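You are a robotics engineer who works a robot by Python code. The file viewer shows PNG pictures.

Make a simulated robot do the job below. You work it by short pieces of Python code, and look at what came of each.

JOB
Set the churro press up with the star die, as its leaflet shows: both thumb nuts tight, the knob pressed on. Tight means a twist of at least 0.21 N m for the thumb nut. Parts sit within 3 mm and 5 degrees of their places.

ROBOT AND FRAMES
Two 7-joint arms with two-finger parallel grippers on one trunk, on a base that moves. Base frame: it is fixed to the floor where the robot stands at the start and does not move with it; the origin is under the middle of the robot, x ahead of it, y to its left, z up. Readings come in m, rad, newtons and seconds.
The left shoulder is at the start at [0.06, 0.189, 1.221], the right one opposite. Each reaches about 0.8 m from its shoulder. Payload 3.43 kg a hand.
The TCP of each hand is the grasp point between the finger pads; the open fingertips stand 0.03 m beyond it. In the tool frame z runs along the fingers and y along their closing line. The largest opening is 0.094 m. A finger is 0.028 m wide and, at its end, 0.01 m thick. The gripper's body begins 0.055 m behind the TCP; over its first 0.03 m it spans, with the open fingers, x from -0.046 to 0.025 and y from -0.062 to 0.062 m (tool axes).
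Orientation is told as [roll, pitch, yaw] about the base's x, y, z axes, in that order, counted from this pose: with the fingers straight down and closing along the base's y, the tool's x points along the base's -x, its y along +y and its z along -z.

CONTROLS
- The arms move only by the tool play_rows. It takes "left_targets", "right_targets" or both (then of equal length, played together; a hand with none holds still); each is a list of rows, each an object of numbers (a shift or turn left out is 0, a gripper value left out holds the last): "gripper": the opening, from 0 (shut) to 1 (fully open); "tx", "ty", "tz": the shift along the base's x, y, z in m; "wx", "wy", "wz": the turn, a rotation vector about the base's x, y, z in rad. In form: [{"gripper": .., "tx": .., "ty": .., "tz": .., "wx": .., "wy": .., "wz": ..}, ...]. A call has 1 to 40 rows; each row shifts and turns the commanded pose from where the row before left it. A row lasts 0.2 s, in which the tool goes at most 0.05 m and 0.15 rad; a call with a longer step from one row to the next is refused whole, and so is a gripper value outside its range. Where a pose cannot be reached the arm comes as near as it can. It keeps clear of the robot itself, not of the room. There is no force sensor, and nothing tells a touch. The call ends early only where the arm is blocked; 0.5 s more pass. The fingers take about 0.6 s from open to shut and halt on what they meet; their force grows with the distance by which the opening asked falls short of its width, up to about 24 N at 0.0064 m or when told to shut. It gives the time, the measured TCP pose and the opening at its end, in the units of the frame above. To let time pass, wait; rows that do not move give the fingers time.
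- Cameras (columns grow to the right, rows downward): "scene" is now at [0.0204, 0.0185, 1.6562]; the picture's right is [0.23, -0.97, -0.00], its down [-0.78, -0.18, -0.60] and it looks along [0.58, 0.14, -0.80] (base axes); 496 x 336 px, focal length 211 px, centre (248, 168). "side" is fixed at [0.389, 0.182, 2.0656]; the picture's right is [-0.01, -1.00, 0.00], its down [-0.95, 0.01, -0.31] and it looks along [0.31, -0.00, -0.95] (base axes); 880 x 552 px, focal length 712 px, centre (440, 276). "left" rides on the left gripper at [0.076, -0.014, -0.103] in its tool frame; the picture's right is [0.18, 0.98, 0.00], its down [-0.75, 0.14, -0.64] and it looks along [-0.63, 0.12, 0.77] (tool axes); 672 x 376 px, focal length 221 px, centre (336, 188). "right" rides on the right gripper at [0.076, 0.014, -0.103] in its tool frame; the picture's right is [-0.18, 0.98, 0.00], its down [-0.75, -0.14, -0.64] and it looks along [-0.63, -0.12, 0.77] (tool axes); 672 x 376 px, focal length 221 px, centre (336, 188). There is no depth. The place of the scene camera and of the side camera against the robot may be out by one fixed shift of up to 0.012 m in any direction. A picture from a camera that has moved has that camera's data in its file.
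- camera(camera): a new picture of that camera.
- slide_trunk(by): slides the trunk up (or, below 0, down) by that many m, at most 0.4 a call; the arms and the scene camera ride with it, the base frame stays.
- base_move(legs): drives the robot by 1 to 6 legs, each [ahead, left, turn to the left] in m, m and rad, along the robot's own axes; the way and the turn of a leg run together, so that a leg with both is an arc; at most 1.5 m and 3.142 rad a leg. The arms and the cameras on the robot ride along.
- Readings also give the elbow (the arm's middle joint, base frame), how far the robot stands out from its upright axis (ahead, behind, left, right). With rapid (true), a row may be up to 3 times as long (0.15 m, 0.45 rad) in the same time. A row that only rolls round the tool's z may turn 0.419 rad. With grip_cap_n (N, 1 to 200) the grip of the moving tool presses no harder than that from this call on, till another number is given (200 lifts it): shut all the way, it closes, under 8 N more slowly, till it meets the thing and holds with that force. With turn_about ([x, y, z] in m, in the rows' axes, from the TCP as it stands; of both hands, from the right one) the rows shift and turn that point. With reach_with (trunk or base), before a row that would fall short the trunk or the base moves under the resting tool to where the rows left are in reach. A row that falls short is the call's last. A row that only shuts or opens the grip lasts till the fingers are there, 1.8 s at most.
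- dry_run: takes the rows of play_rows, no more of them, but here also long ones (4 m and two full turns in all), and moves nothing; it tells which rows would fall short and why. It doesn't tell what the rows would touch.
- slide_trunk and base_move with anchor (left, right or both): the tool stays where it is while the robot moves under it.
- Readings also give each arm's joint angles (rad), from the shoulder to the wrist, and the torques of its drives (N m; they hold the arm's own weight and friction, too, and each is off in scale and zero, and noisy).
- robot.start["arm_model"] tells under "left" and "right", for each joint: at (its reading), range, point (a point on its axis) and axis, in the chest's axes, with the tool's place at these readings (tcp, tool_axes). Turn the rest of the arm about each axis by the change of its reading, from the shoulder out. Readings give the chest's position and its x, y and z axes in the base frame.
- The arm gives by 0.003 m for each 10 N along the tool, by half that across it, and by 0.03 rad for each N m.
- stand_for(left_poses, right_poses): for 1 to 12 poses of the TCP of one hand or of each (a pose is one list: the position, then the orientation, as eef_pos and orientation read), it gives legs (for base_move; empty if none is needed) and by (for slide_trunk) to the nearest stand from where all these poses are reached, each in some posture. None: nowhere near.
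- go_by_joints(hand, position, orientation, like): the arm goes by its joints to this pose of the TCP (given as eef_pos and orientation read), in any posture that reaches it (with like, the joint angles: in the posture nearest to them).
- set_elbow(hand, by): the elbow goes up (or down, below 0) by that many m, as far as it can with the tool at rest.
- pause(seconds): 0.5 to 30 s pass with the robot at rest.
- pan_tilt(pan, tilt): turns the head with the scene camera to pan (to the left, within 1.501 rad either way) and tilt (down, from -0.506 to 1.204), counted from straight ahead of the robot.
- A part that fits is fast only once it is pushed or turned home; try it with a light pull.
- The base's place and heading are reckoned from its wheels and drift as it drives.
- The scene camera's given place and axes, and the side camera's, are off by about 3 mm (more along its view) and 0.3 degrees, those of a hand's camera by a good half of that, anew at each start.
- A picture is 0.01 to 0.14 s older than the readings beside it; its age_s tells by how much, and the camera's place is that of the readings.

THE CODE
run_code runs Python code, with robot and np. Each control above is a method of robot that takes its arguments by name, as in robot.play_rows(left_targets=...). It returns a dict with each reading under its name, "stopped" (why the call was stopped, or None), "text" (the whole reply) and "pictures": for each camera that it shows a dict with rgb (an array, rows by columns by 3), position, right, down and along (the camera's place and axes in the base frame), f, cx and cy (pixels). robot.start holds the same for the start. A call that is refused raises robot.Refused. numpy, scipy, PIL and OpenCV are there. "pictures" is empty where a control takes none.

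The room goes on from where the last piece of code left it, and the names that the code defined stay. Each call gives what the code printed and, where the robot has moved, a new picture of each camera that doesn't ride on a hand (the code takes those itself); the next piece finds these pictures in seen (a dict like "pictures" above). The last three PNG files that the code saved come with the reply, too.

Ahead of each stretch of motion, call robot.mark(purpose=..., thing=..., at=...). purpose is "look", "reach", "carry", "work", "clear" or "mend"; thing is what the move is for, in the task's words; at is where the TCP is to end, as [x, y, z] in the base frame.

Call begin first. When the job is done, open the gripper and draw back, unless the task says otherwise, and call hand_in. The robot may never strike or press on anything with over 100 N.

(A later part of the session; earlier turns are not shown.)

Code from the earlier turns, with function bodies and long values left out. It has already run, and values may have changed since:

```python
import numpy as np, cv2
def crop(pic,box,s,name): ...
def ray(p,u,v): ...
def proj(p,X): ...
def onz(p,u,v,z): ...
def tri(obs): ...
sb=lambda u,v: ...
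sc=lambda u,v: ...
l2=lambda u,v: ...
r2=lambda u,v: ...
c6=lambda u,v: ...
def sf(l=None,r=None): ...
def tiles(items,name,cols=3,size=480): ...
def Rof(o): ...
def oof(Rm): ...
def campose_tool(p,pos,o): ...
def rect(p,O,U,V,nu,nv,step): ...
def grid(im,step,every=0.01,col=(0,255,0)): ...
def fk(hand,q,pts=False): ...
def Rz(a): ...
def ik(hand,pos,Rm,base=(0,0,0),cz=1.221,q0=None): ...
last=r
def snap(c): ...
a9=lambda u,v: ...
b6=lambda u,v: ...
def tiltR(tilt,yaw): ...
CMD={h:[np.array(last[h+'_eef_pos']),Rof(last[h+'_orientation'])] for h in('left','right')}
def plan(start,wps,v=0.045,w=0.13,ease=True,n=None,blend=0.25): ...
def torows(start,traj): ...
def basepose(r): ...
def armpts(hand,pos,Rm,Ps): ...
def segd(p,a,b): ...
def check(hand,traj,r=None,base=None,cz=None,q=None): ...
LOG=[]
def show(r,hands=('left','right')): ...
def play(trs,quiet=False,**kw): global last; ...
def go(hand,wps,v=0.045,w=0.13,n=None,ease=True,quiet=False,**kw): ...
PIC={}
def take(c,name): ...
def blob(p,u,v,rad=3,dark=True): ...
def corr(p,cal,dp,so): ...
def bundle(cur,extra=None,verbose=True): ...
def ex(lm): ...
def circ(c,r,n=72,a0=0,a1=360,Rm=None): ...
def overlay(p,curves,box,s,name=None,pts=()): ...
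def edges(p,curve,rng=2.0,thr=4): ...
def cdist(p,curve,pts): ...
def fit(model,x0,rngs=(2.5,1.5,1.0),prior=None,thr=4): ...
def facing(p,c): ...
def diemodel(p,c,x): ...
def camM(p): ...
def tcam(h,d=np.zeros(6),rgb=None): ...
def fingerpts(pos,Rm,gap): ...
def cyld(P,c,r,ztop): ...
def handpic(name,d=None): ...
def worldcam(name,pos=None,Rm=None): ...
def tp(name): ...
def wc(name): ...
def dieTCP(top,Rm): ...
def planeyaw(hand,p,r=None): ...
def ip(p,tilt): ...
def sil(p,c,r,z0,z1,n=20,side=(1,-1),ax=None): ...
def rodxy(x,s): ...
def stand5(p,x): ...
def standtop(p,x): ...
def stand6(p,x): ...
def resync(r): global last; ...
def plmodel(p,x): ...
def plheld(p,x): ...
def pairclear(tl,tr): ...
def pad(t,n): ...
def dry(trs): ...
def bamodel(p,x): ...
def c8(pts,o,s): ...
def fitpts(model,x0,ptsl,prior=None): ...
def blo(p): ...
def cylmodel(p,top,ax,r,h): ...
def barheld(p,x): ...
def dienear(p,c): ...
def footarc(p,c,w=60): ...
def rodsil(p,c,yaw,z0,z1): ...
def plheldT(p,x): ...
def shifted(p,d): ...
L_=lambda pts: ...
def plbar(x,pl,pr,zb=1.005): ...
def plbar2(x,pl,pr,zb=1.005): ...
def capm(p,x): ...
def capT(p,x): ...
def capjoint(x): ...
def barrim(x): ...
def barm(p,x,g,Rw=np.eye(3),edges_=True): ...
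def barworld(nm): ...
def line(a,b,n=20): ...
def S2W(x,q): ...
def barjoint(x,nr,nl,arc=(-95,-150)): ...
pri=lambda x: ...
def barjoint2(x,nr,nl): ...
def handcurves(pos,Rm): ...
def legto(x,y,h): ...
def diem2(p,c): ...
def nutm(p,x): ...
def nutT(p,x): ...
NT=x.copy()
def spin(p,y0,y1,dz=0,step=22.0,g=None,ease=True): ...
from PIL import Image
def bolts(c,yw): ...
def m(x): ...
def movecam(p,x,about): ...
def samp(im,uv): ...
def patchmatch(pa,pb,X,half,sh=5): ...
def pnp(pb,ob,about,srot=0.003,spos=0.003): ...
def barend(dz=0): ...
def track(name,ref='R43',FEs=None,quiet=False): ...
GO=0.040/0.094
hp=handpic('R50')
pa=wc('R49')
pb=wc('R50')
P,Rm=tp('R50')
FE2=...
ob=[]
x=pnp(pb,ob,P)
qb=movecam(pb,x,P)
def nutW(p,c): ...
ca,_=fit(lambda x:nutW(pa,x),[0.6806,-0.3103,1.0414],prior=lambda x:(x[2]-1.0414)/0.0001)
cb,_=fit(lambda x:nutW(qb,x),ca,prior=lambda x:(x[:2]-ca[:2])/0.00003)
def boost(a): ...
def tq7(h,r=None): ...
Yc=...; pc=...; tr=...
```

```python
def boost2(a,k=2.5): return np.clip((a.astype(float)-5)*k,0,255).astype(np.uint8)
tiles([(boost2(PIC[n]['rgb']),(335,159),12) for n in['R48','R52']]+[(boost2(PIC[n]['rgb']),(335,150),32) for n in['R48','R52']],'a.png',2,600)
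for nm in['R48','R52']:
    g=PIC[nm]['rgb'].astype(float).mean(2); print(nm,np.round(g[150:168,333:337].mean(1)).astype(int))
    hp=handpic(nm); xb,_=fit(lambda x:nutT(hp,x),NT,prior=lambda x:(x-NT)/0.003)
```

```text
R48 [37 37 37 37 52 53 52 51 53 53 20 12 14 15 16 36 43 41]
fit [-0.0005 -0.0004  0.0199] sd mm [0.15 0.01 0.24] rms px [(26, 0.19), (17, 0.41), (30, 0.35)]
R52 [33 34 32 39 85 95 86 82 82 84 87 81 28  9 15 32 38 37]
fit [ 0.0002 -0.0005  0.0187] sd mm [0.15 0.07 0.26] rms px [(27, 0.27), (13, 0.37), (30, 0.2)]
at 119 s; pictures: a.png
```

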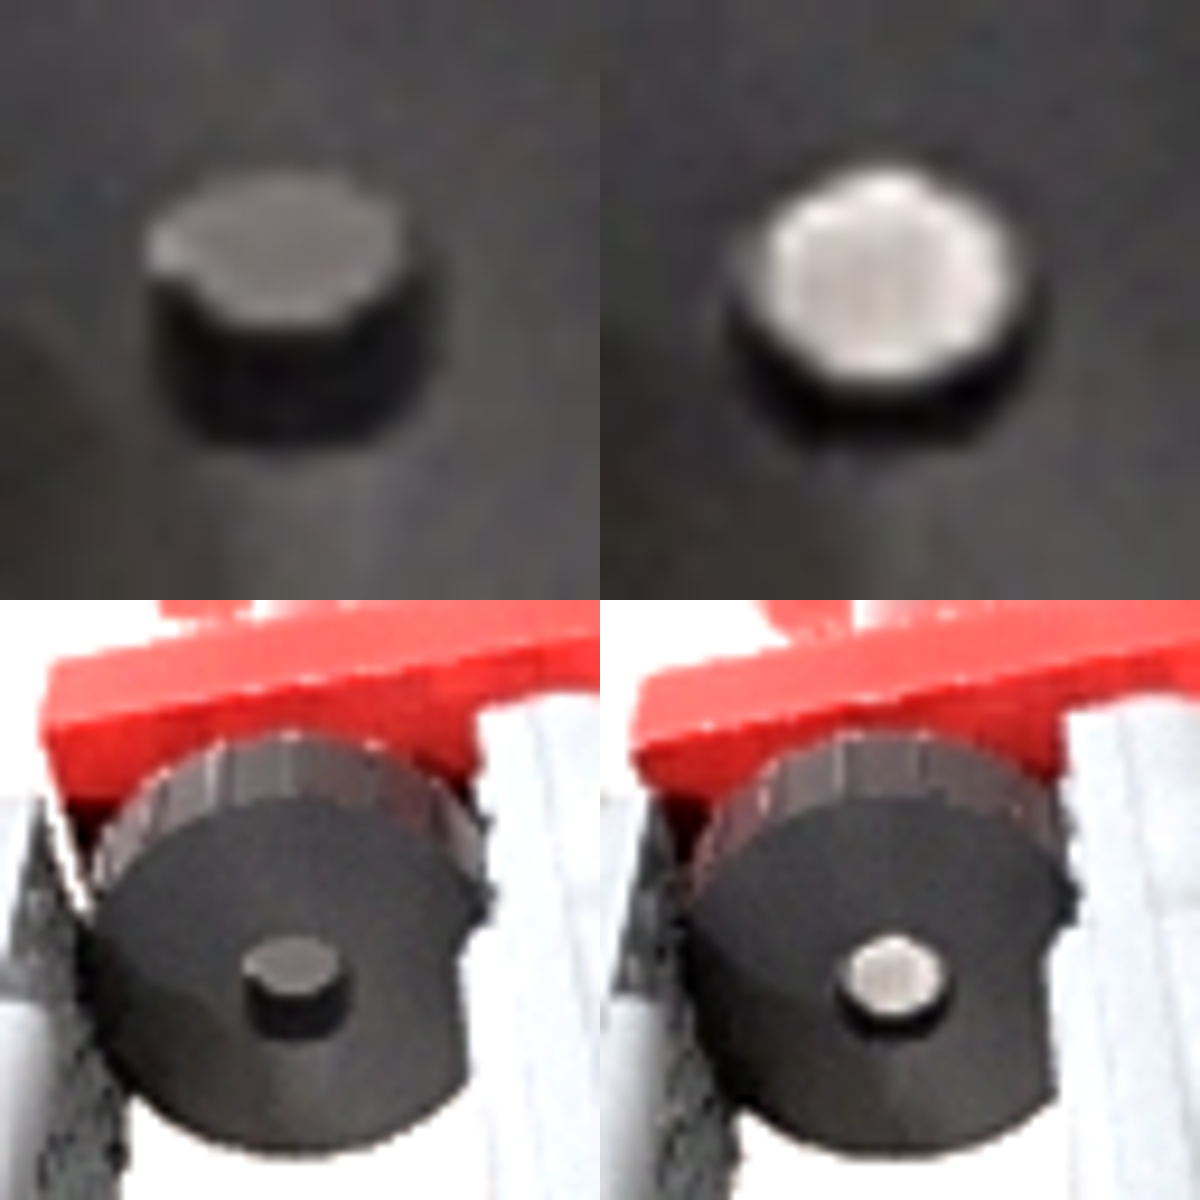

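```python
pc=np.array([0.6811,-0.3110,1.0592])
robot.mark(purpose='work',thing='thumb nut',at=[0.681,-0.311,1.058])
tr=[(pc,CMD['right'][1],GO)]+spin(pc,Yc,Yc+500,0,step=23.5)
if dry({'right':tr}):
    r=play({'right':tr}); Yc+=500
    take('right','R53'); hp=handpic('R53')
    xb,_=fit(lambda x:nutT(hp,x),NT,prior=lambda x:(x-NT)/0.003)
    overlay(hp,[cv for _,cv in nutT(hp,xb)],(270,90,410,200),7,'a.png')
    P,Rm=tp('R53'); print(Rm@(xb-[0,-0.0004,0]))
```

```text
every row is in reach
right [0.681, -0.309, 1.0592] [0.004, -0.005, 2.413] gap 0.0402 
  q [1.127, 0.321, 0.824, 2.002, -1.611, 0.003, -1.491] tq [0.25, -10.6, -6.41, -1.45, 0.13, -0.1, 0.0] elb [0.6541, -0.2923, 1.5345]
  cmd [ 0.6811 -0.311   1.0592] [0.     0.     2.4084]  diff [-0.0001  0.002   0.    ] [0.0004 0.0064 0.0046]
t 124.6 stopped None base [0.3609, -0.0097, 0.438] chest [0.3591, -0.0102, 1.3507]
fit [-0.     -0.0008  0.0198] sd mm [0.04 0.05 0.  ] rms px [(30, 0.15), (14, 0.32), (28, 0.36)]
[ 0.0001  0.0003 -0.0198]
at 125 s; pictures: scene, side, a.png
```

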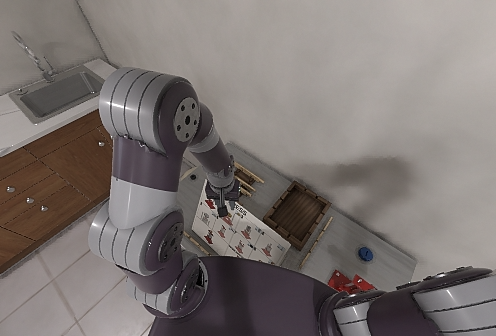

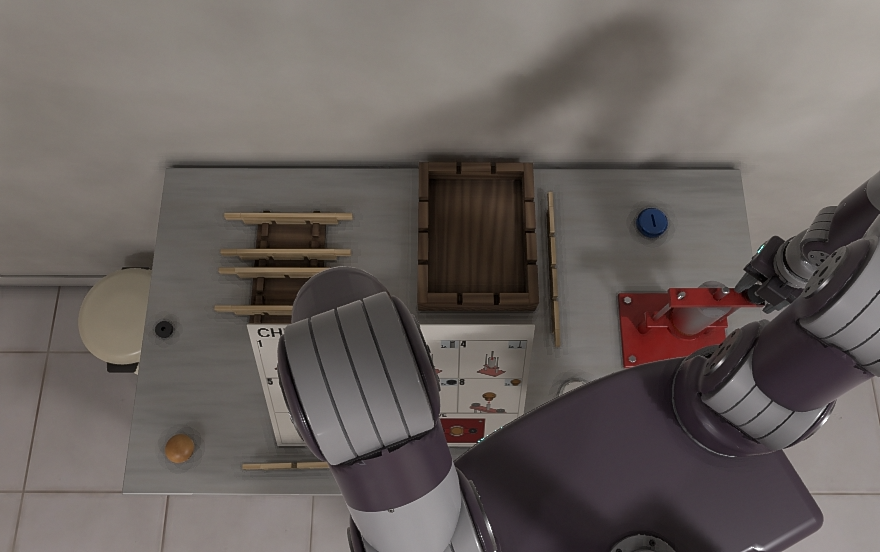

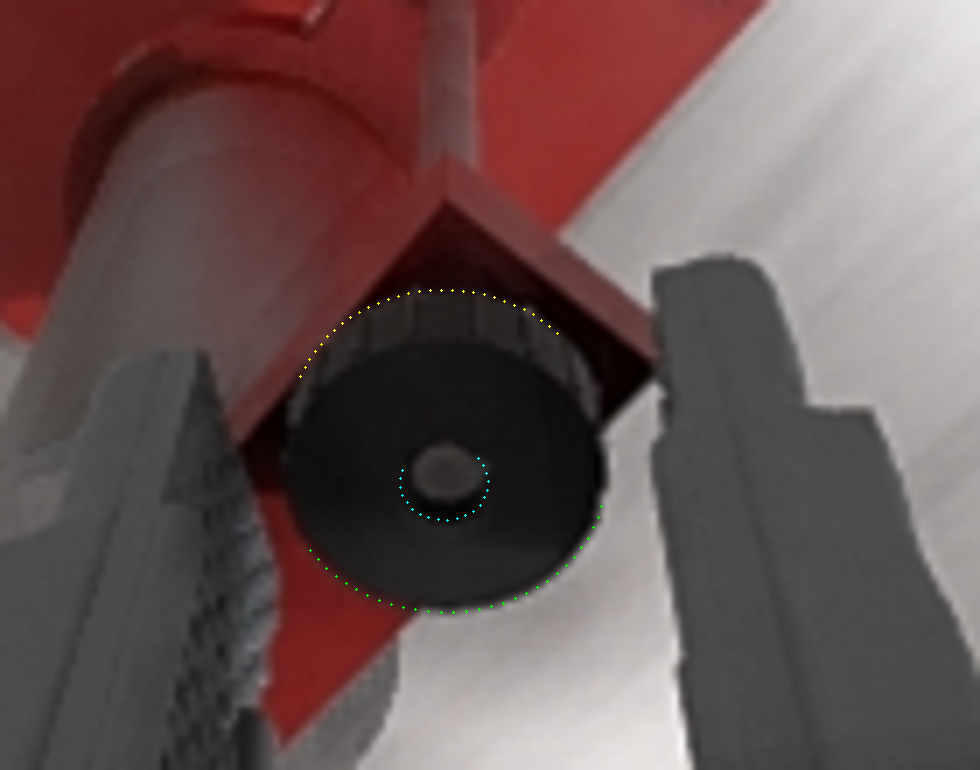

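```python
names=[]; done=0
for i,a in enumerate([180,90,70,70,70]):
    tr=([(pc,CMD['right'][1],0.0)] if i==0 else [])+spin(pc,Yc,Yc-a,-0.00125*a/360,step=23.5)
    r=play({'right':tr}); Yc-=a; done+=a; pc=CMD['right'][0].copy()
    nm='R54_%d'%i; take('right',nm); names.append(nm); t=tq7('right'); print('turned',done,'t7',t[6],'t5',t[4])
    if abs(t[6]+0.03)>0.12 or r['stopped']: break
tiles([(boost2(PIC[n]['rgb']),(335,150),36) for n in names],'a.png',3,480)
```

```text
right [0.6808, -0.3101, 1.059] [0.002, -0.002, -0.732] gap 0.0272 
  q [1.129, 0.312, 0.84, 1.995, -0.03, -0.007, 0.07] tq [1.06, -9.29, -5.85, -0.46, 0.1, 0.31, 0.02] elb [0.6539, -0.2886, 1.5334]
  cmd [ 0.6811 -0.311   1.0586] [ 0.      0.     -0.7332]  diff [-0.0003  0.0009  0.0004] [ 0.0001 -0.0028  0.0012]
t 127.3 stopped None base [0.3609, -0.0097, 0.438] chest [0.3594, -0.0103, 1.3508]
turned 180 t7 0.02 t5 0.1
right [0.6807, -0.3104, 1.0585] [-0.001, 0.0, -2.307] gap 0.0272 
  q [1.133, 0.307, 0.852, 1.983, 0.757, 0.0, 0.857] tq [0.38, -9.08, -5.96, -0.63, 0.07, -0.2, -0.02] elb [0.6539, -0.2886, 1.5334]
  cmd [ 0.6811 -0.311   1.0583] [ 0.      0.     -2.3039]  diff [-0.0004  0.0006  0.0002] [ 0.0007  0.0007 -0.0031]
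t 128.7 stopped None base [0.361, -0.0097, 0.438] chest [0.3593, -0.0099, 1.3511]
turned 270 t7 -0.02 t5 0.07
right [0.6805, -0.3099, 1.0583] [-0.003, 0.002, 2.758] gap 0.0272 
  q [1.136, 0.295, 0.867, 1.976, 1.368, 0.003, 1.461] tq [1.04, -10.45, -7.9, -1.78, 0.17, -0.91, 0.01] elb [0.6497, -0.2911, 1.5345]
  cmd [ 0.6811 -0.311   1.058 ] [0.     0.     2.7575]  diff [-0.0006  0.0011  0.0003] [ 0.002  -0.003   0.0005]
t 130.0 stopped None base [0.3609, -0.0096, 0.438] chest [0.3607, -0.0107, 1.3512]
turned 340 t7 0.01 t5 0.17
right [0.681, -0.3103, 1.0574] [0.002, 0.002, 1.528] gap 0.0272 
  q [1.131, 0.302, 0.862, 1.977, 1.988, 0.0, 2.077] tq [1.38, -11.21, -6.74, -1.89, 0.05, -0.7, -0.04] elb [0.6543, -0.2883, 1.537]
  cmd [ 0.6811 -0.311   1.0578] [0.     0.     1.5358]  diff [-0.0001  0.0007 -0.0004] [-0.0019  0.0021 -0.0078]
t 131.2 stopped None base [0.361, -0.0097, 0.438] chest [0.3608, -0.0107, 1.3512]
turned 410 t7 -0.04 t5 0.05
right [0.6814, -0.3107, 1.0571] [0.002, -0.001, 0.309] gap 0.0272 
  q [1.134, 0.316, 0.843, 1.99, 2.599, 0.007, 2.683] tq [1.41, -8.3, -5.15, 0.62, 0.15, -0.79, -0.03] elb [0.6554, -0.2886, 1.5366]
  cmd [ 0.6811 -0.311   1.0575] [0.    0.    0.314]  diff [ 0.0003  0.0003 -0.0004] [ 0.0022 -0.0003 -0.005 ]
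t 132.4 stopped None base [0.361, -0.0097, 0.438] chest [0.361, -0.0112, 1.3513]
turned 480 t7 -0.03 t5 0.15
at 132 s; pictures: scene, side, a.png
```

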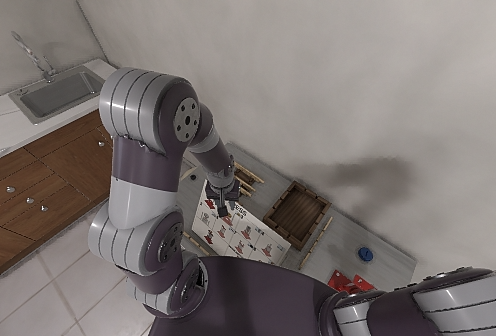

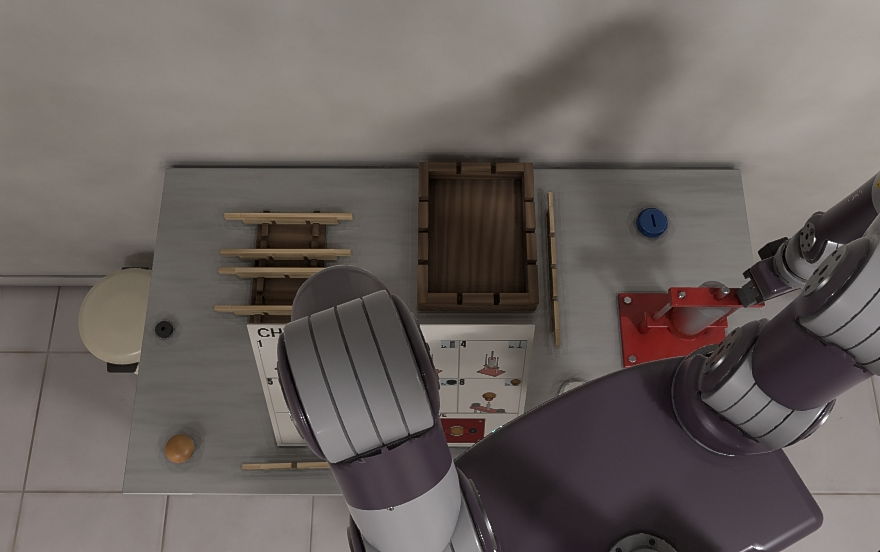

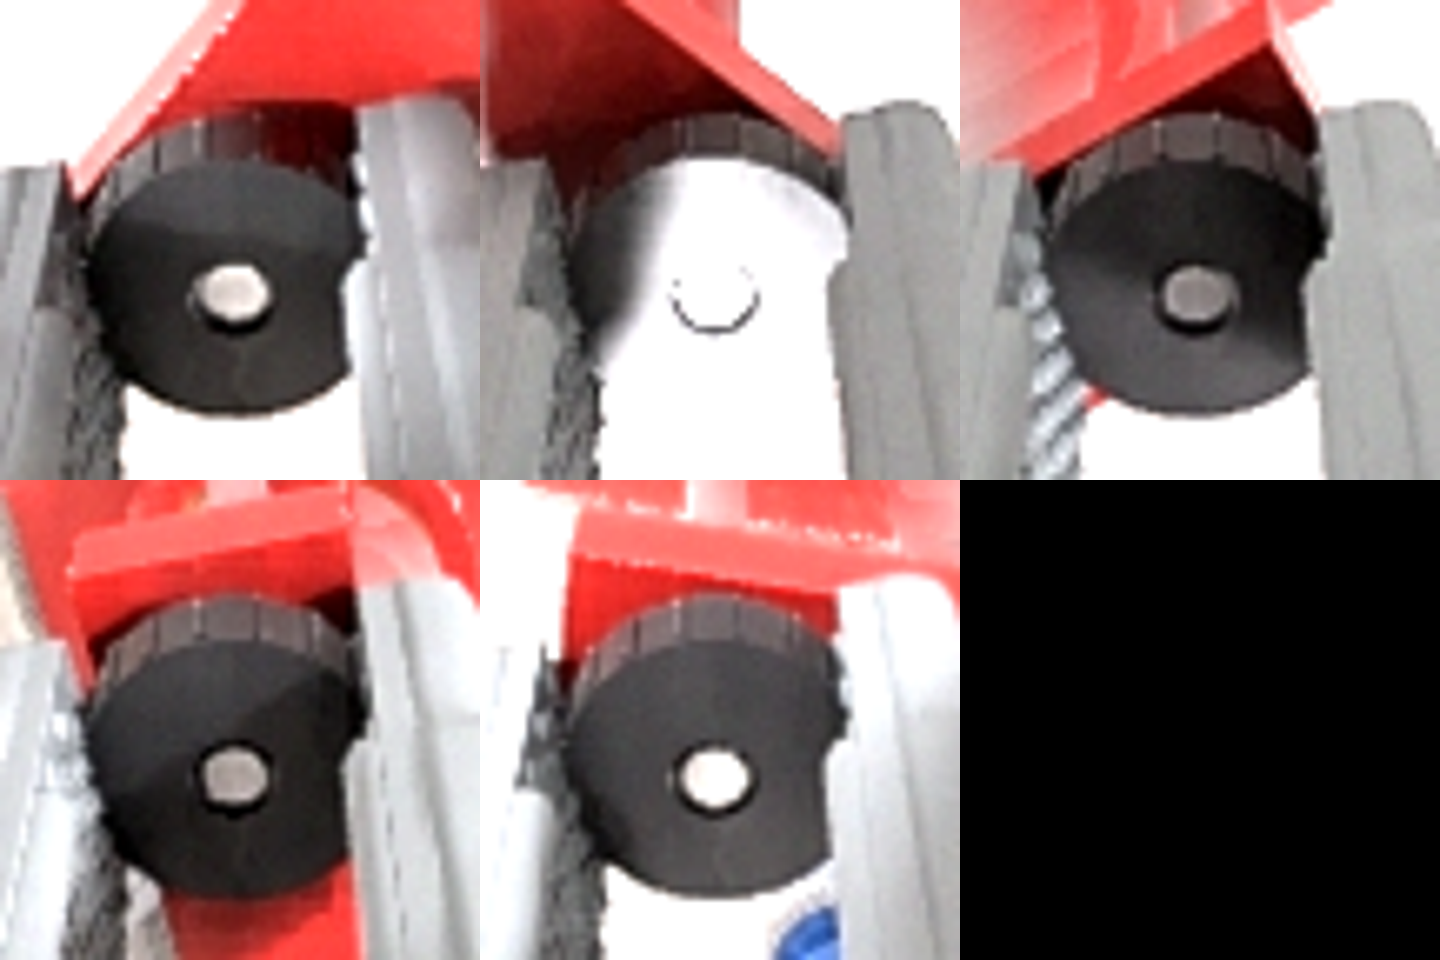

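```python
views={'R46':0,'R47':360,'R48':485,'R49':485,'R50':845,'R51':985,'R52':1125,'R53':1125,'R54_0':1305,'R54_1':1395,'R54_2':1465,'R54_3':1535,'R54_4':1605}
VC={}
import io,contextlib
for n,a in views.items():
    hp=handpic(n)
    with contextlib.redirect_stdout(io.StringIO()):
        xb,_=fit(lambda x:nutT(hp,x),[0,-0.0004,0.0195],prior=lambda x:(x-[0,-0.0004,0.0195])/[0.003,0.003,0.001])
    P,Rm=tp(n); w=P+Rm@xb; z=(1605-a)/360*0.00125
    print(n,np.round(xb*1000,1),np.round(w,4),'top at end',round(w[2]-z,4))
    VC[n]=shifted(wc(n),np.array([0,0,z])-w)
def barcur(z,th=0.012,hl=0.016,c=(0,0),h=-0.018):
    u=np.array([-np.sin(h),np.cos(h),0]); v=np.array([np.cos(h),np.sin(h),0]); c=np.array([c[0],c[1],z])
    top=[line(c-u*hl+v*.014,c+u*.03+v*.014,14),line(c-u*hl-v*.014,c+u*.03-v*.014,14),line(c-u*hl+v*.014,c-u*hl-v*.014,10)]
    return [np.vstack(top),np.vstack(top)-[0,0,th]]
ims=[overlay(VC[n],barcur(-0.014),(290,95,380,185),5) for n in ['R52','R53','R54_0','R54_1','R54_2','R54_3','R54_4','R50','R47']]
o=Image.new('RGB',(1350,1350))
for i,im in enumerate(ims): o.paste(im,((i%3)*450,(i//3)*450))
o.save('a.png')
```

```text
R46 [-0.3 -0.5 20. ] [ 0.681  -0.31    1.0433] top at end 1.0377
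R47 [-0.3 -0.2 19.6] [ 0.6816 -0.3097  1.0431] top at end 1.0388
R48 [-0.5 -0.3 19.9] [ 0.6819 -0.3103  1.0423] top at end 1.0385
R49 [-0.9  0.8 19.1] [ 0.6802 -0.3093  1.0414] top at end 1.0375
R50 [ 0.7 -0.5 18.6] [ 0.6803 -0.3106  1.0407] top at end 1.0381
R51 [ 0.6 -0.4 18.5] [ 0.6811 -0.3096  1.0405] top at end 1.0383
R52 [ 0.2 -0.5 18.7] [ 0.6812 -0.31    1.0397] top at end 1.038
R53 [-0.  -0.8 19.8] [ 0.6814 -0.3084  1.0394] top at end 1.0377
R54_0 [ 0.8 -1.  19.4] [ 0.6796 -0.3103  1.0396] top at end 1.0386
R54_1 [ 0.3  0.2 19.3] [ 0.681  -0.3103  1.0392] top at end 1.0384
R54_2 [ 0.9 -0.4 18.9] [ 0.6815 -0.3098  1.0394] top at end 1.0389
R54_3 [ 0.4 -0.3 19.3] [ 0.6812 -0.3107  1.0381] top at end 1.0378
R54_4 [ 0.2 -0.4 19.7] [ 0.6813 -0.3111  1.0373] top at end 1.0373
at 132 s; pictures: a.png
```

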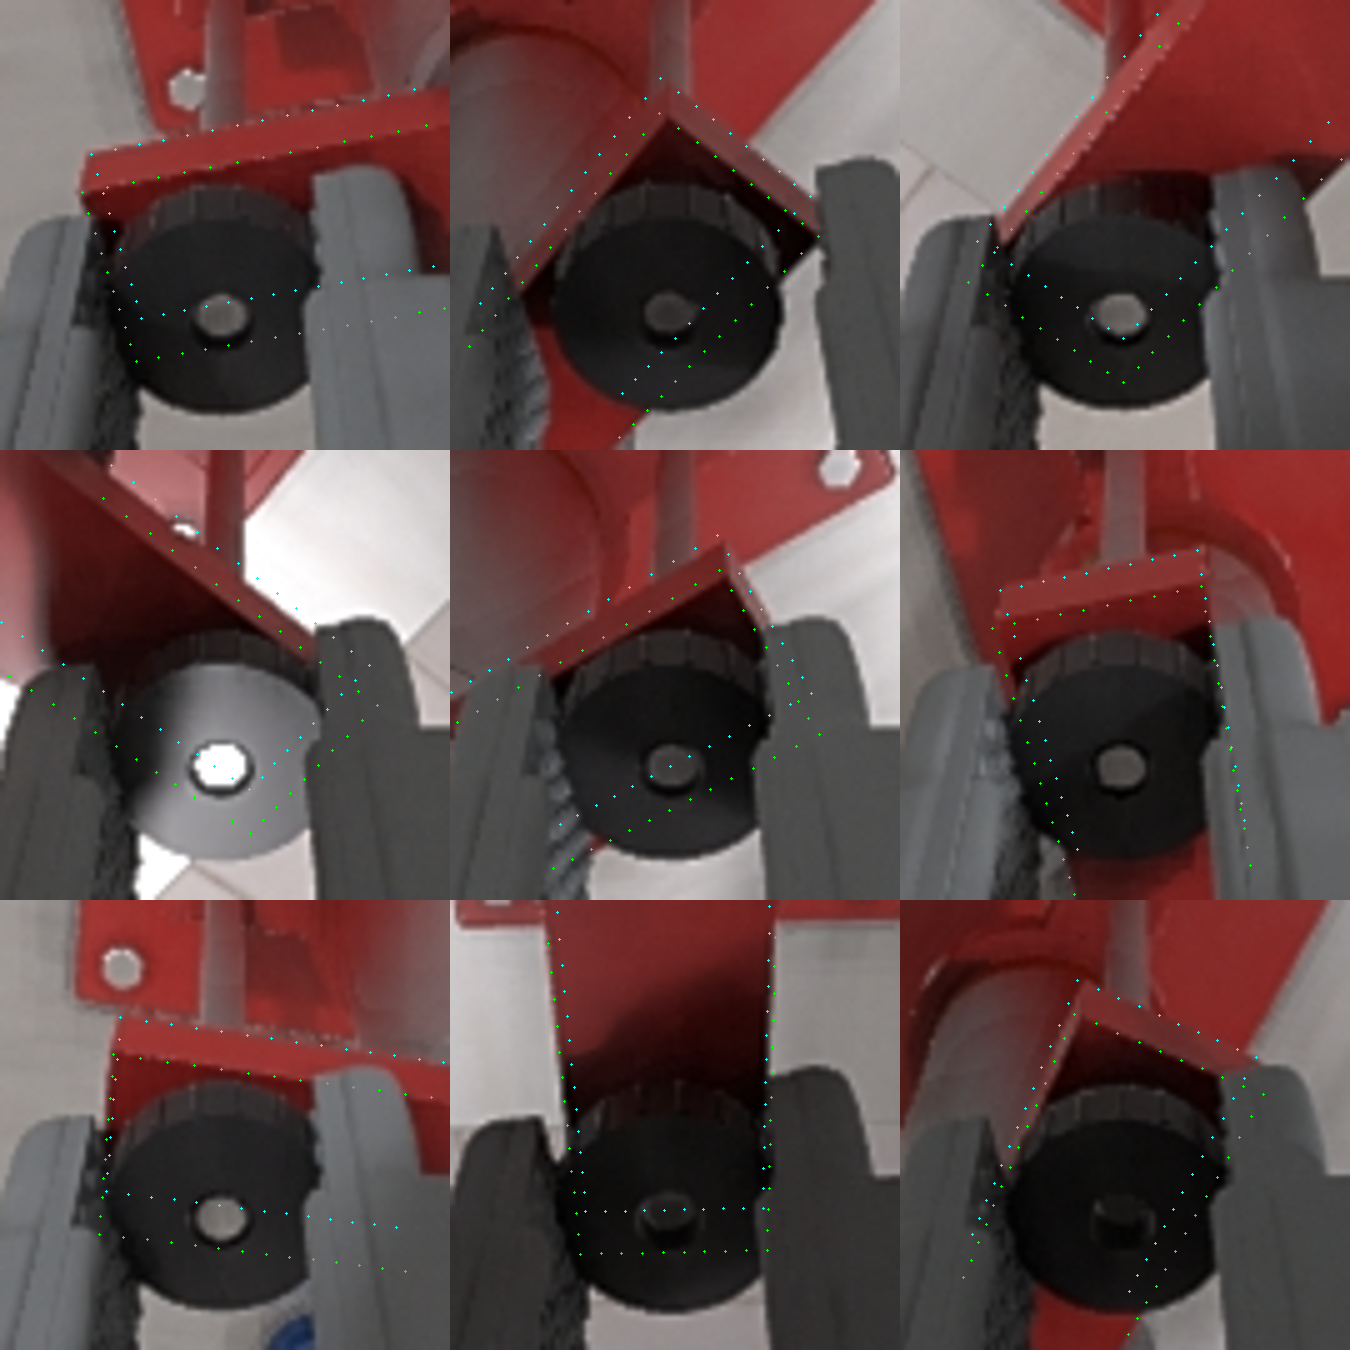

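```python
def seg(x,kind,s,t0,t1,low=False):
    z,th,hw,hl,cx,cy,h=x
    u=np.array([-np.sin(h),np.cos(h),0]); v=np.array([np.cos(h),np.sin(h),0]); c=np.array([cx,cy,z-(th if low else 0)])
    if kind=='side': return line(c+s*hw*v+u*t0,c+s*hw*v+u*t1,14)
    return line(c-u*hl+v*t0,c-u*hl+v*t1,14)
def bm(x):
    o=[]
    for low in(False,True):
        o+=[(VC['R52'],seg(x,'side',-1,-0.013,0.012,low)),(VC['R54_4'],seg(x,'side',-1,-0.013,0.01,low)),(VC['R54_2'],seg(x,'side',1,-0.013,0.005,low)),(VC['R54_1'],seg(x,'side',1,-0.005,0.02,low)),
            (VC['R54_3'],seg(x,'end',1,-0.011,0.011,low)),(VC['R53'],seg(x,'end',1,-0.008,0.011,low)),(VC['R53'],seg(x,'side',1,-0.013,0.005,low)),(VC['R47'],seg(x,'end',1,-0.008,0.011,low))]
    o+=[(VC['R50'],seg(x,'side',1,0.012,0.03)),(VC['R50'],seg(x,'side',-1,0.012,0.03)),(VC['R49'],seg(x,'side',1,0.012,0.03)),(VC['R49'],seg(x,'side',-1,0.012,0.03))]
    return o
xb0=np.array([-0.0135,0.012,0.014,0.016,0,0,-0.018])
xf,E=fit(bm,xb0,rngs=(2,1.5,1))
ims=[]
for n in['R39','R40','R41','R42','L39','L40']:
    q=wc(n); print(n,tp(n)[0],np.round(proj(q,[0.9754,-0.1425,0.81]),1))
its=[(boost2(PIC[n]['rgb']),proj(wc(n),[0.9754,-0.1425,0.81]),h) for n,h in[('R39',14),('R40',26),('R41',34)]]
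tiles(its,'a.png',3,480)
```

```text
fit [-0.0156  0.0124  0.0128  0.2709  0.0071  0.2552 -0.0278] sd mm [0.87 0.16 0.35 0.15 0.36 0.15 4.63] rms px [(5, 0.31), (4, 0.5), (1, 0.61), (5, 0.46), (14, 0.08), (12, 0.38), (11, 0.28), (2, 0.46), (4, 0.16), (12, 0.32), (14, 0.15), (2, 0.35), (13, 0.33)]
R39 [0.79   0.0683 1.1717] [168.8   2.3]
R40 [ 0.9606 -0.1354  0.8828] [330.5 141.6]
R41 [ 0.9741 -0.144   0.8377] [337.3 153.9]
R42 [ 0.9749 -0.1442  0.8346] [337.2 155.1]
L39 [0.5764 0.2711 1.1799] [30.2 60.9]
L40 [0.5765 0.2696 1.1794] [30.4 61.6]
at 132 s; pictures: a.png
```

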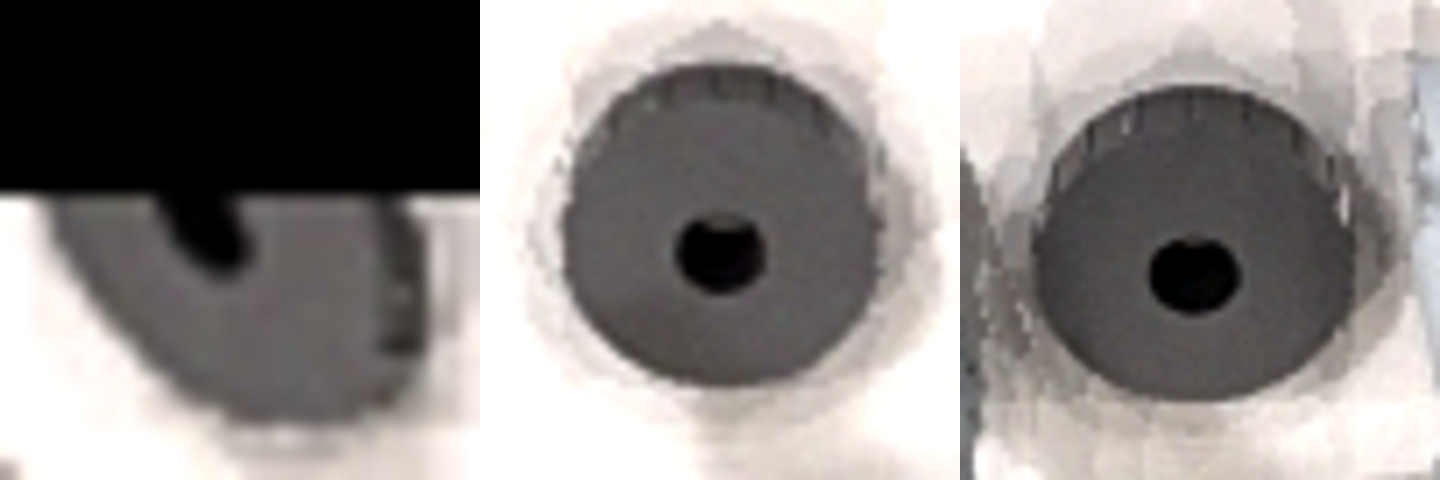

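View /tmp

```text
4.0K	/tmp
```

```python
xf,E=fit(bm,xb0,rngs=(2,1.5,1),prior=lambda x:np.r_[x[5]/0.00001,(x[2]-0.014)/0.0001])
hp=handpic('R43'); xn,_=fit(lambda x:nutT(hp,x),NT,prior=lambda x:(x-NT)/0.002)
a=hp['rgb'].astype(float); print(np.arange(149,168)); print(np.round(a[149:168,333:335,0].mean(1)).astype(int))
d=hp['position']-xn; d[2]=0; d/=np.linalg.norm(d)
print('top near',proj(hp,xn+d*0.0041),'top far',proj(hp,xn-d*0.0041))
for Ln in (0.010,0.011,0.012,0.013,0.014): print(Ln,proj(hp,xn-d*0.0041+[0,0,Ln]))
```

```text
fit [-0.013   0.0119  0.0138  0.0166 -0.0006  0.     -0.0281] sd mm [0.09 0.11 0.02 0.05 0.02 0.01 1.4 ] rms px [(14, 0.25), (14, 0.28), (14, 0.15), (14, 0.26), (12, 0.74), (14, 0.16), (14, 0.14), (12, 0.37), (14, 0.35), (14, 0.22), (13, 0.14), (12, 0.41), (12, 0.58), (14, 0.1), (5, 0.52), (13, 0.23), (14, 0.25), (14, 0.17), (14, 0.14), (14, 0.13)]
fit [-0.0004 -0.0007  0.0207] sd mm [0.16 0.06 0.26] rms px [(27, 0.15), (19, 0.39), (30, 0.32)]
[149 150 151 152 153 154 155 156 157 158 159 160 161 162 163 164 165 166 167]
[ 17  19  27  66 126  94  40  17  14  12  10   7   8   8   8  16  22  22  20]
top near [333.8221 153.3501] top far [333.631  164.0213]
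0.01 [333.7736 156.0587]
0.011 [333.7871 155.3056]
0.012 [333.8004 154.5598]
0.013 [333.8136 153.8212]
0.014 [333.8267 153.0898]
at 132 s; pictures: none, as the robot has not moved
```

```python
pc=np.array([0.6812,-0.3109,1.0580])
robot.mark(purpose='work',thing='thumb nut',at=[0.681,-0.311,1.057])
tr=[(pc,CMD['right'][1],GO)]+spin(pc,Yc,Yc+540,0,step=23.5)
assert dry({'right':tr})
r=play({'right':tr}); Yc+=540
take('right','R55'); hp=handpic('R55')
xb,_=fit(lambda x:nutT(hp,x),NT,prior=lambda x:(x-NT)/0.003)
P,Rm=tp('R55'); off=Rm@(xb-[0,-0.0004,0]); print(off)
names=['R55']; done=0
if np.linalg.norm(off[:2])<0.002:
  for i,a in enumerate([160,90,90,90,90]):
    tr=([(pc,CMD['right'][1],0.0)] if i==0 else [])+spin(pc,Yc,Yc-a,-0.00125*a/360,step=23.5)
    r=play({'right':tr}); Yc-=a; done+=a; pc=CMD['right'][0].copy()
    nm='R56_%d'%i; take('right',nm); names.append(nm); t=tq7('right'); print('turned',done,'t7',t[6],'t5',t[4])
    if abs(t[6]+0.02)>0.1 or r['stopped']: break
tiles([(boost2(PIC[n]['rgb']),(335,150),36) for n in names],'a.png',3,480)
```

```text
every row is in reach
right [0.6815, -0.312, 1.0579] [0.001, 0.0, -2.815] gap 0.04 
  q [1.133, 0.302, 0.859, 1.979, -2.077, 0.0, -2.084] tq [-0.24, -10.33, -6.41, -1.2, 0.09, 0.01, -0.03] elb [0.6521, -0.2874, 1.5366]
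  cmd [ 0.6812 -0.3109  1.058 ] [ 0.      0.     -2.8275]  diff [ 0.0003 -0.0011 -0.0001] [-0.0009 -0.0003  0.0125]
t 138.1 stopped None base [0.3609, -0.0097, 0.438] chest [0.3591, -0.0104, 1.3511]
fit [ 0.0015 -0.001   0.0189] sd mm [0.24 0.09 0.36] rms px [(30, 0.31), (11, 0.63), (25, 0.52)]
[ 0.0012  0.001  -0.0189]
right [0.6819, -0.3091, 1.0568] [0.005, -0.002, 0.665] gap 0.0271 
  q [1.133, 0.323, 0.834, 1.991, -0.675, -0.005, -0.682] tq [1.19, -10.27, -6.74, -0.81, 0.12, 0.54, -0.01] elb [0.6526, -0.2877, 1.5319]
  cmd [ 0.6812 -0.3109  1.0574] [0.     0.     0.6631]  diff [ 0.0007  0.0018 -0.0006] [0.0052 0.0015 0.0019]
t 140.5 stopped None base [0.361, -0.0097, 0.438] chest [0.3603, -0.0102, 1.3507]
turned 160 t7 -0.01 t5 0.12
right [0.68, -0.3111, 1.0569] [0.002, -0.003, -0.907] gap 0.0271 
  q [1.134, 0.407, 0.726, 2.063, -0.033, -0.059, 0.243] tq [1.36, -10.24, -5.91, -0.51, 0.74, 0.21, -0.31] elb [0.6607, -0.2977, 1.5371]
  cmd [ 0.6812 -0.3109  1.0571] [ 0.      0.     -0.9077]  diff [-0.0012 -0.0002 -0.0002] [-0.0011 -0.0034  0.0007]
t 141.9 stopped None base [0.3609, -0.0096, 0.438] chest [0.3608, -0.0114, 1.3517]
turned 250 t7 -0.31 t5 0.74
at 142 s; pictures: scene, side, a.png
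```

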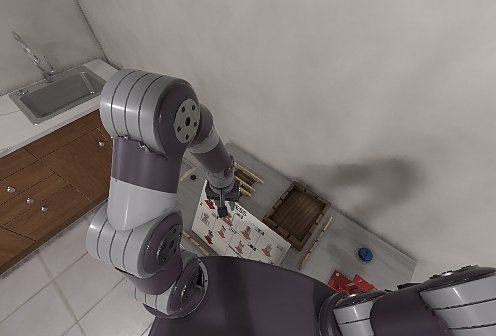

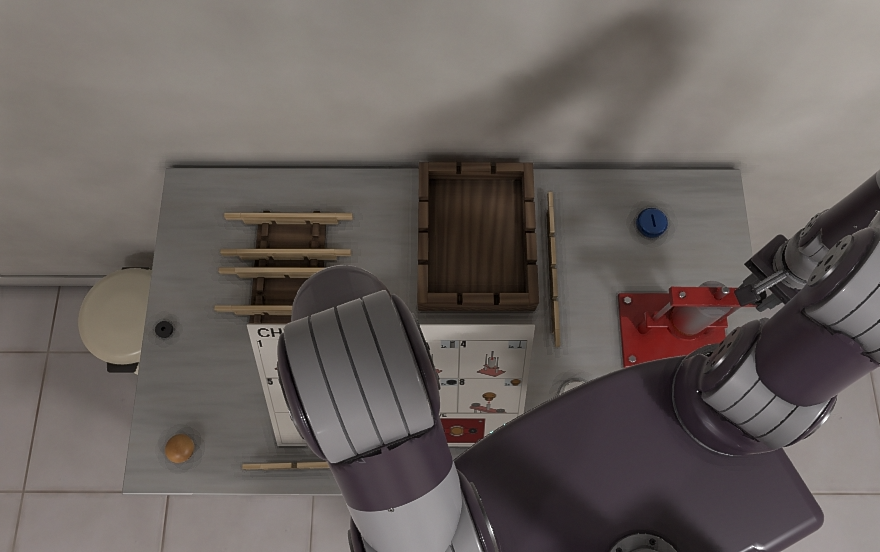

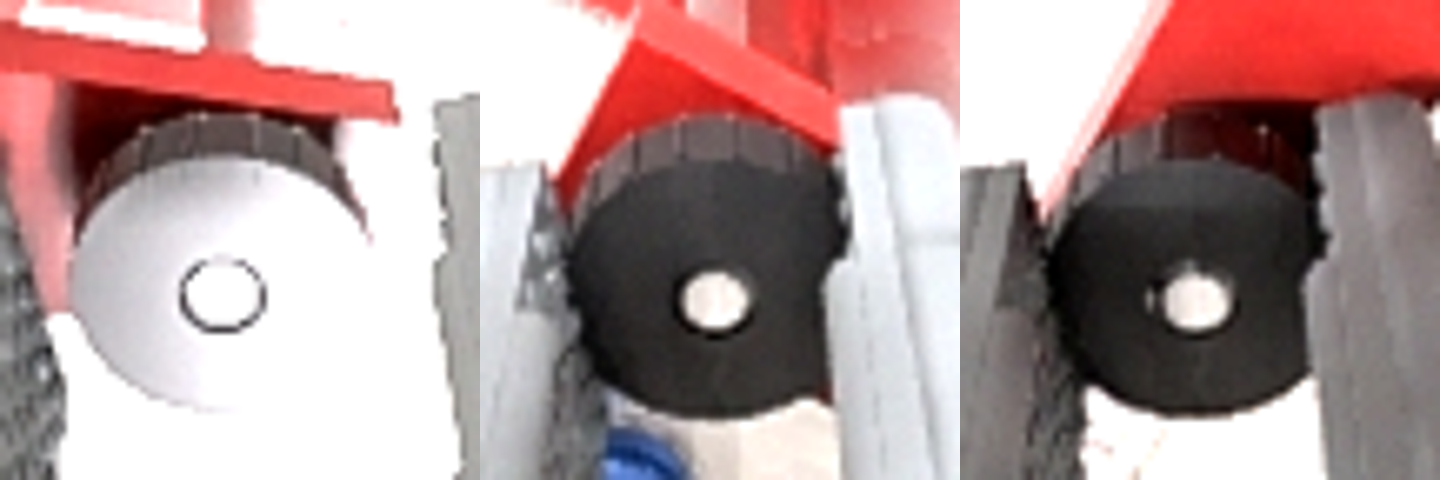

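```python
for i in range(3):
    c=robot.camera(camera='right'); print([ (k,v) for k,v in c.items() if 'torque' in k and k.startswith('right')])
print(c['text'][:1500])
tiles([(boost2(PIC[n]['rgb'],4),(335,140),24) for n in ['R56_0','R56_1']],'a.png',2,700)
print([(np.round(tq7('right',r_)[4:],2)) for r_ in LOG[-22:]])
```

```text
[]
[]
[]
taken
[array([ 0.03, -0.02, -0.04]), array([ 0.02, -0.08, -0.07]), array([-0.02,  0.15, -0.09]), array([-0.02, -0.03, -0.04]), array([ 0.04, -0.13, -0.04]), array([ 0.1 , -0.25, -0.09]), array([ 0.14,  0.36, -0.09]), array([ 0.11, -0.62, -0.02]), array([ 0.08, -0.68, -0.07]), array([ 0.12,  0.03, -0.03]), array([ 0.06, -0.28, -0.02]), array([ 0.09, -0.69, -0.02]), array([ 0.09, -0.55, -0.02]), array([ 0.13, -0.1 ,  0.  ]), array([0.1 , 0.31, 0.02]), array([ 0.07, -0.2 , -0.02]), array([ 0.17, -0.91,  0.01]), array([ 0.05, -0.7 , -0.04]), array([ 0.15, -0.79, -0.03]), array([ 0.09,  0.01, -0.03]), array([ 0.12,  0.54, -0.01]), array([ 0.74,  0.21, -0.31])]
at 142 s; pictures: a.png
```

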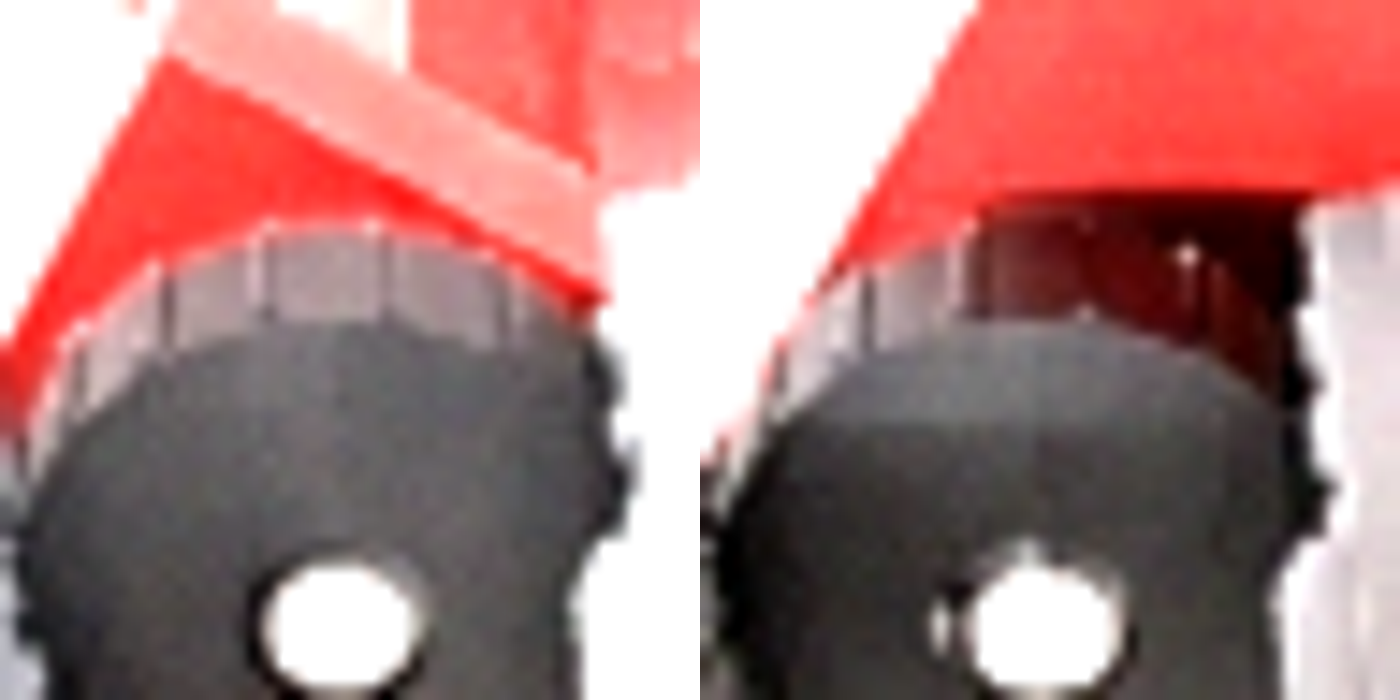

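```python
r=robot.pause(seconds=0.5); last=r; LOG.append(r); show(r,['right']); take('right','R57')
tiles([(boost2(PIC[n]['rgb'],4),(335,140),24) for n in ['R56_1','R57']],'a.png',2,700)
```

```text
right [0.68, -0.3111, 1.0569] [-0.001, -0.001, -0.907] gap 0.0271 
  q [1.134, 0.408, 0.726, 2.063, -0.024, -0.059, 0.237] tq [1.36, -10.64, -6.04, -0.63, 0.13, 0.07, -0.1] elb [0.6607, -0.2977, 1.5371]
  cmd [ 0.6812 -0.3109  1.0571] [ 0.      0.     -0.9077]  diff [-0.0012 -0.0002 -0.0002] [-0.0014  0.0002  0.0007]
t 142.4 stopped None base [0.361, -0.0097, 0.438] chest [0.3608, -0.0113, 1.3518]
at 142 s; pictures: scene, side, a.png
```

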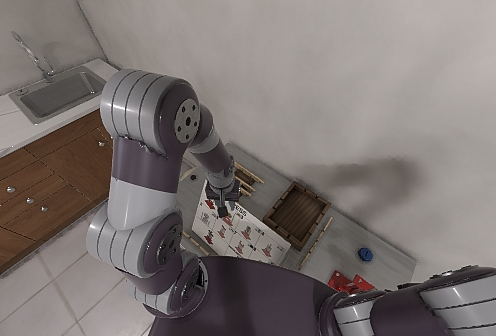

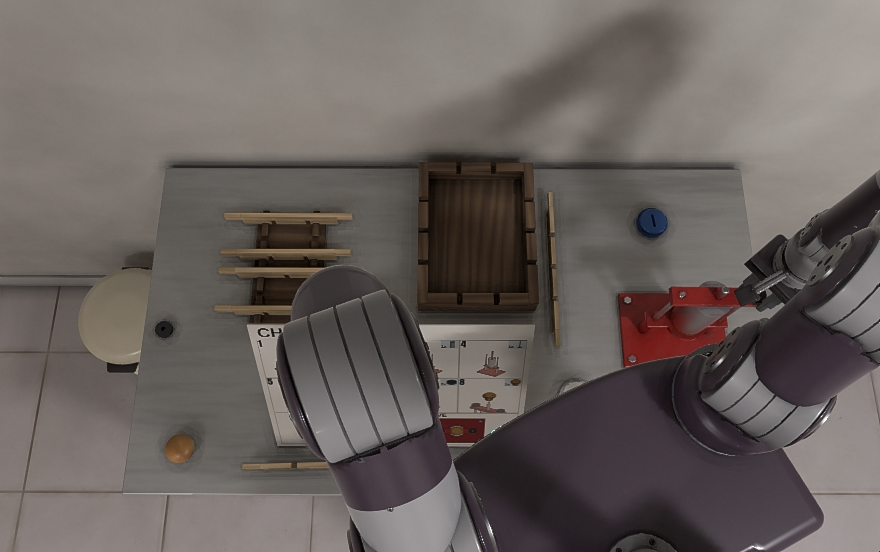

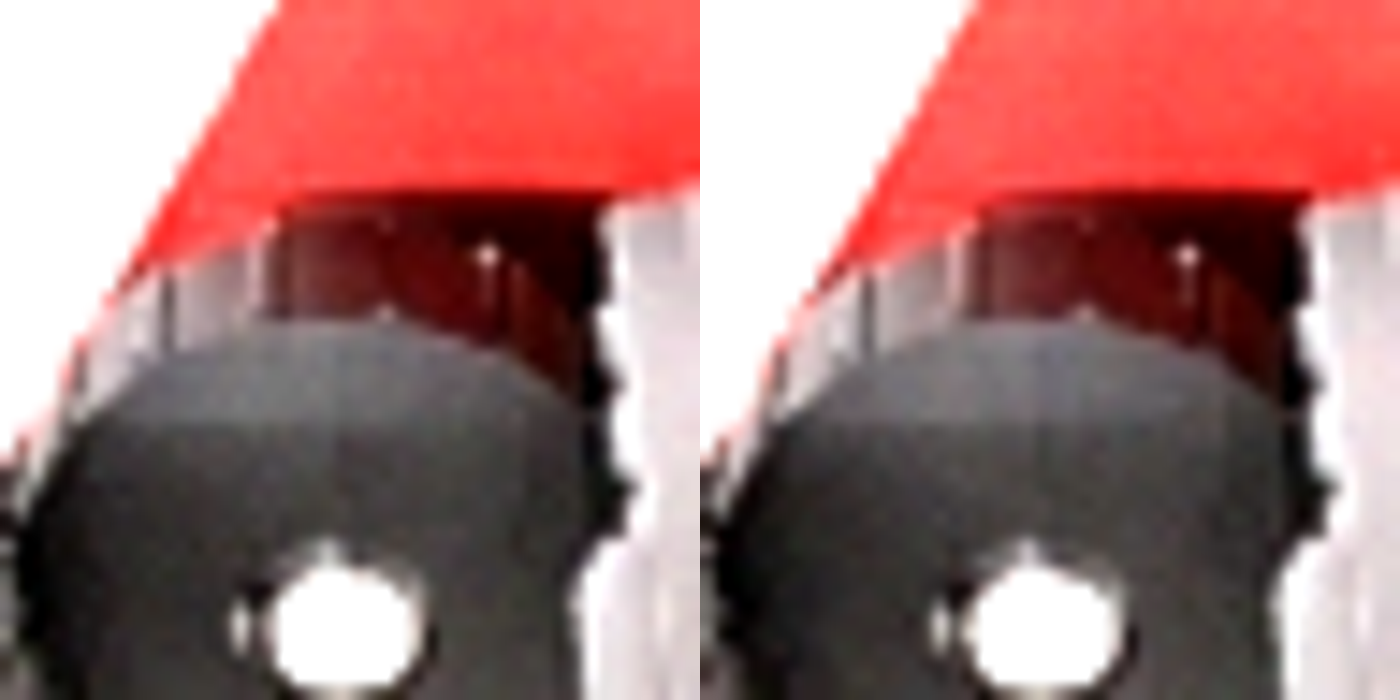

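```python
assert dry({'right':spin(pc,Yc,Yc-280,-0.001,step=23.5)})
names=['R57']; done=0
for i,a in enumerate([90,90,90]):
    tr=spin(pc,Yc,Yc-a,-0.00125*a/360,step=23.5)
    r=play({'right':tr}); Yc-=a; done+=a; pc=CMD['right'][0].copy()
    nm='R58_%d'%i; take('right',nm); names.append(nm); t=tq7('right'); print('turned',done,'t7',t[6],'t5',t[4])
    if (t[6]>0.08 and t[4]>0.18) or r['stopped']: break
tiles([(boost2(PIC[n]['rgb']),(335,150),36) for n in names],'a.png',2,600)
```

```text
every row is in reach
right [0.6816, -0.3104, 1.0564] [-0.002, -0.001, -2.478] gap 0.0271 
  q [1.133, 0.421, 0.737, 2.047, 0.0, -0.063, 1.785] tq [0.57, -11.05, -6.76, -1.07, 0.01, -0.3, -0.07] elb [0.6643, -0.2983, 1.5349]
  cmd [ 0.6812 -0.3109  1.0568] [ 0.      0.     -2.4785]  diff [ 0.0004  0.0005 -0.0004] [0.001  0.002  0.0005]
t 143.7 stopped None base [0.3609, -0.0097, 0.438] chest [0.3594, -0.0099, 1.3577]
turned 90 t7 -0.07 t5 0.01
right [0.6808, -0.3092, 1.0556] [-0.002, -0.003, 2.232] gap 0.0271 
  q [1.134, 0.283, 0.922, 1.932, 0.326, 0.007, 3.03] tq [1.58, -11.0, -7.22, -1.38, 0.1, -0.56, -0.09] elb [0.6515, -0.2868, 1.5309]
  cmd [ 0.6812 -0.3109  1.0565] [0.     0.     2.2339]  diff [-0.0004  0.0017 -0.0009] [ 0.0036  0.0003 -0.0019]
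t 145.3 stopped None base [0.361, -0.0097, 0.438] chest [0.3604, -0.0103, 1.3545]
turned 180 t7 -0.09 t5 0.1
right [0.6805, -0.3084, 1.0554] [0.004, -0.003, 0.667] gap 0.0271 
  q [1.134, 0.307, 0.888, 1.948, 1.89, 0.005, 3.03] tq [0.99, -12.18, -8.81, -2.57, 0.21, -1.06, 0.06] elb [0.6528, -0.29, 1.5332]
  cmd [ 0.6812 -0.3109  1.0562] [0.     0.     0.6631]  diff [-0.0007  0.0025 -0.0008] [0.005  0.0001 0.0039]
t 146.7 stopped None base [0.3609, -0.0096, 0.438] chest [0.3599, -0.0112, 1.3543]
turned 270 t7 0.06 t5 0.21
at 147 s; pictures: scene, side, a.png
```

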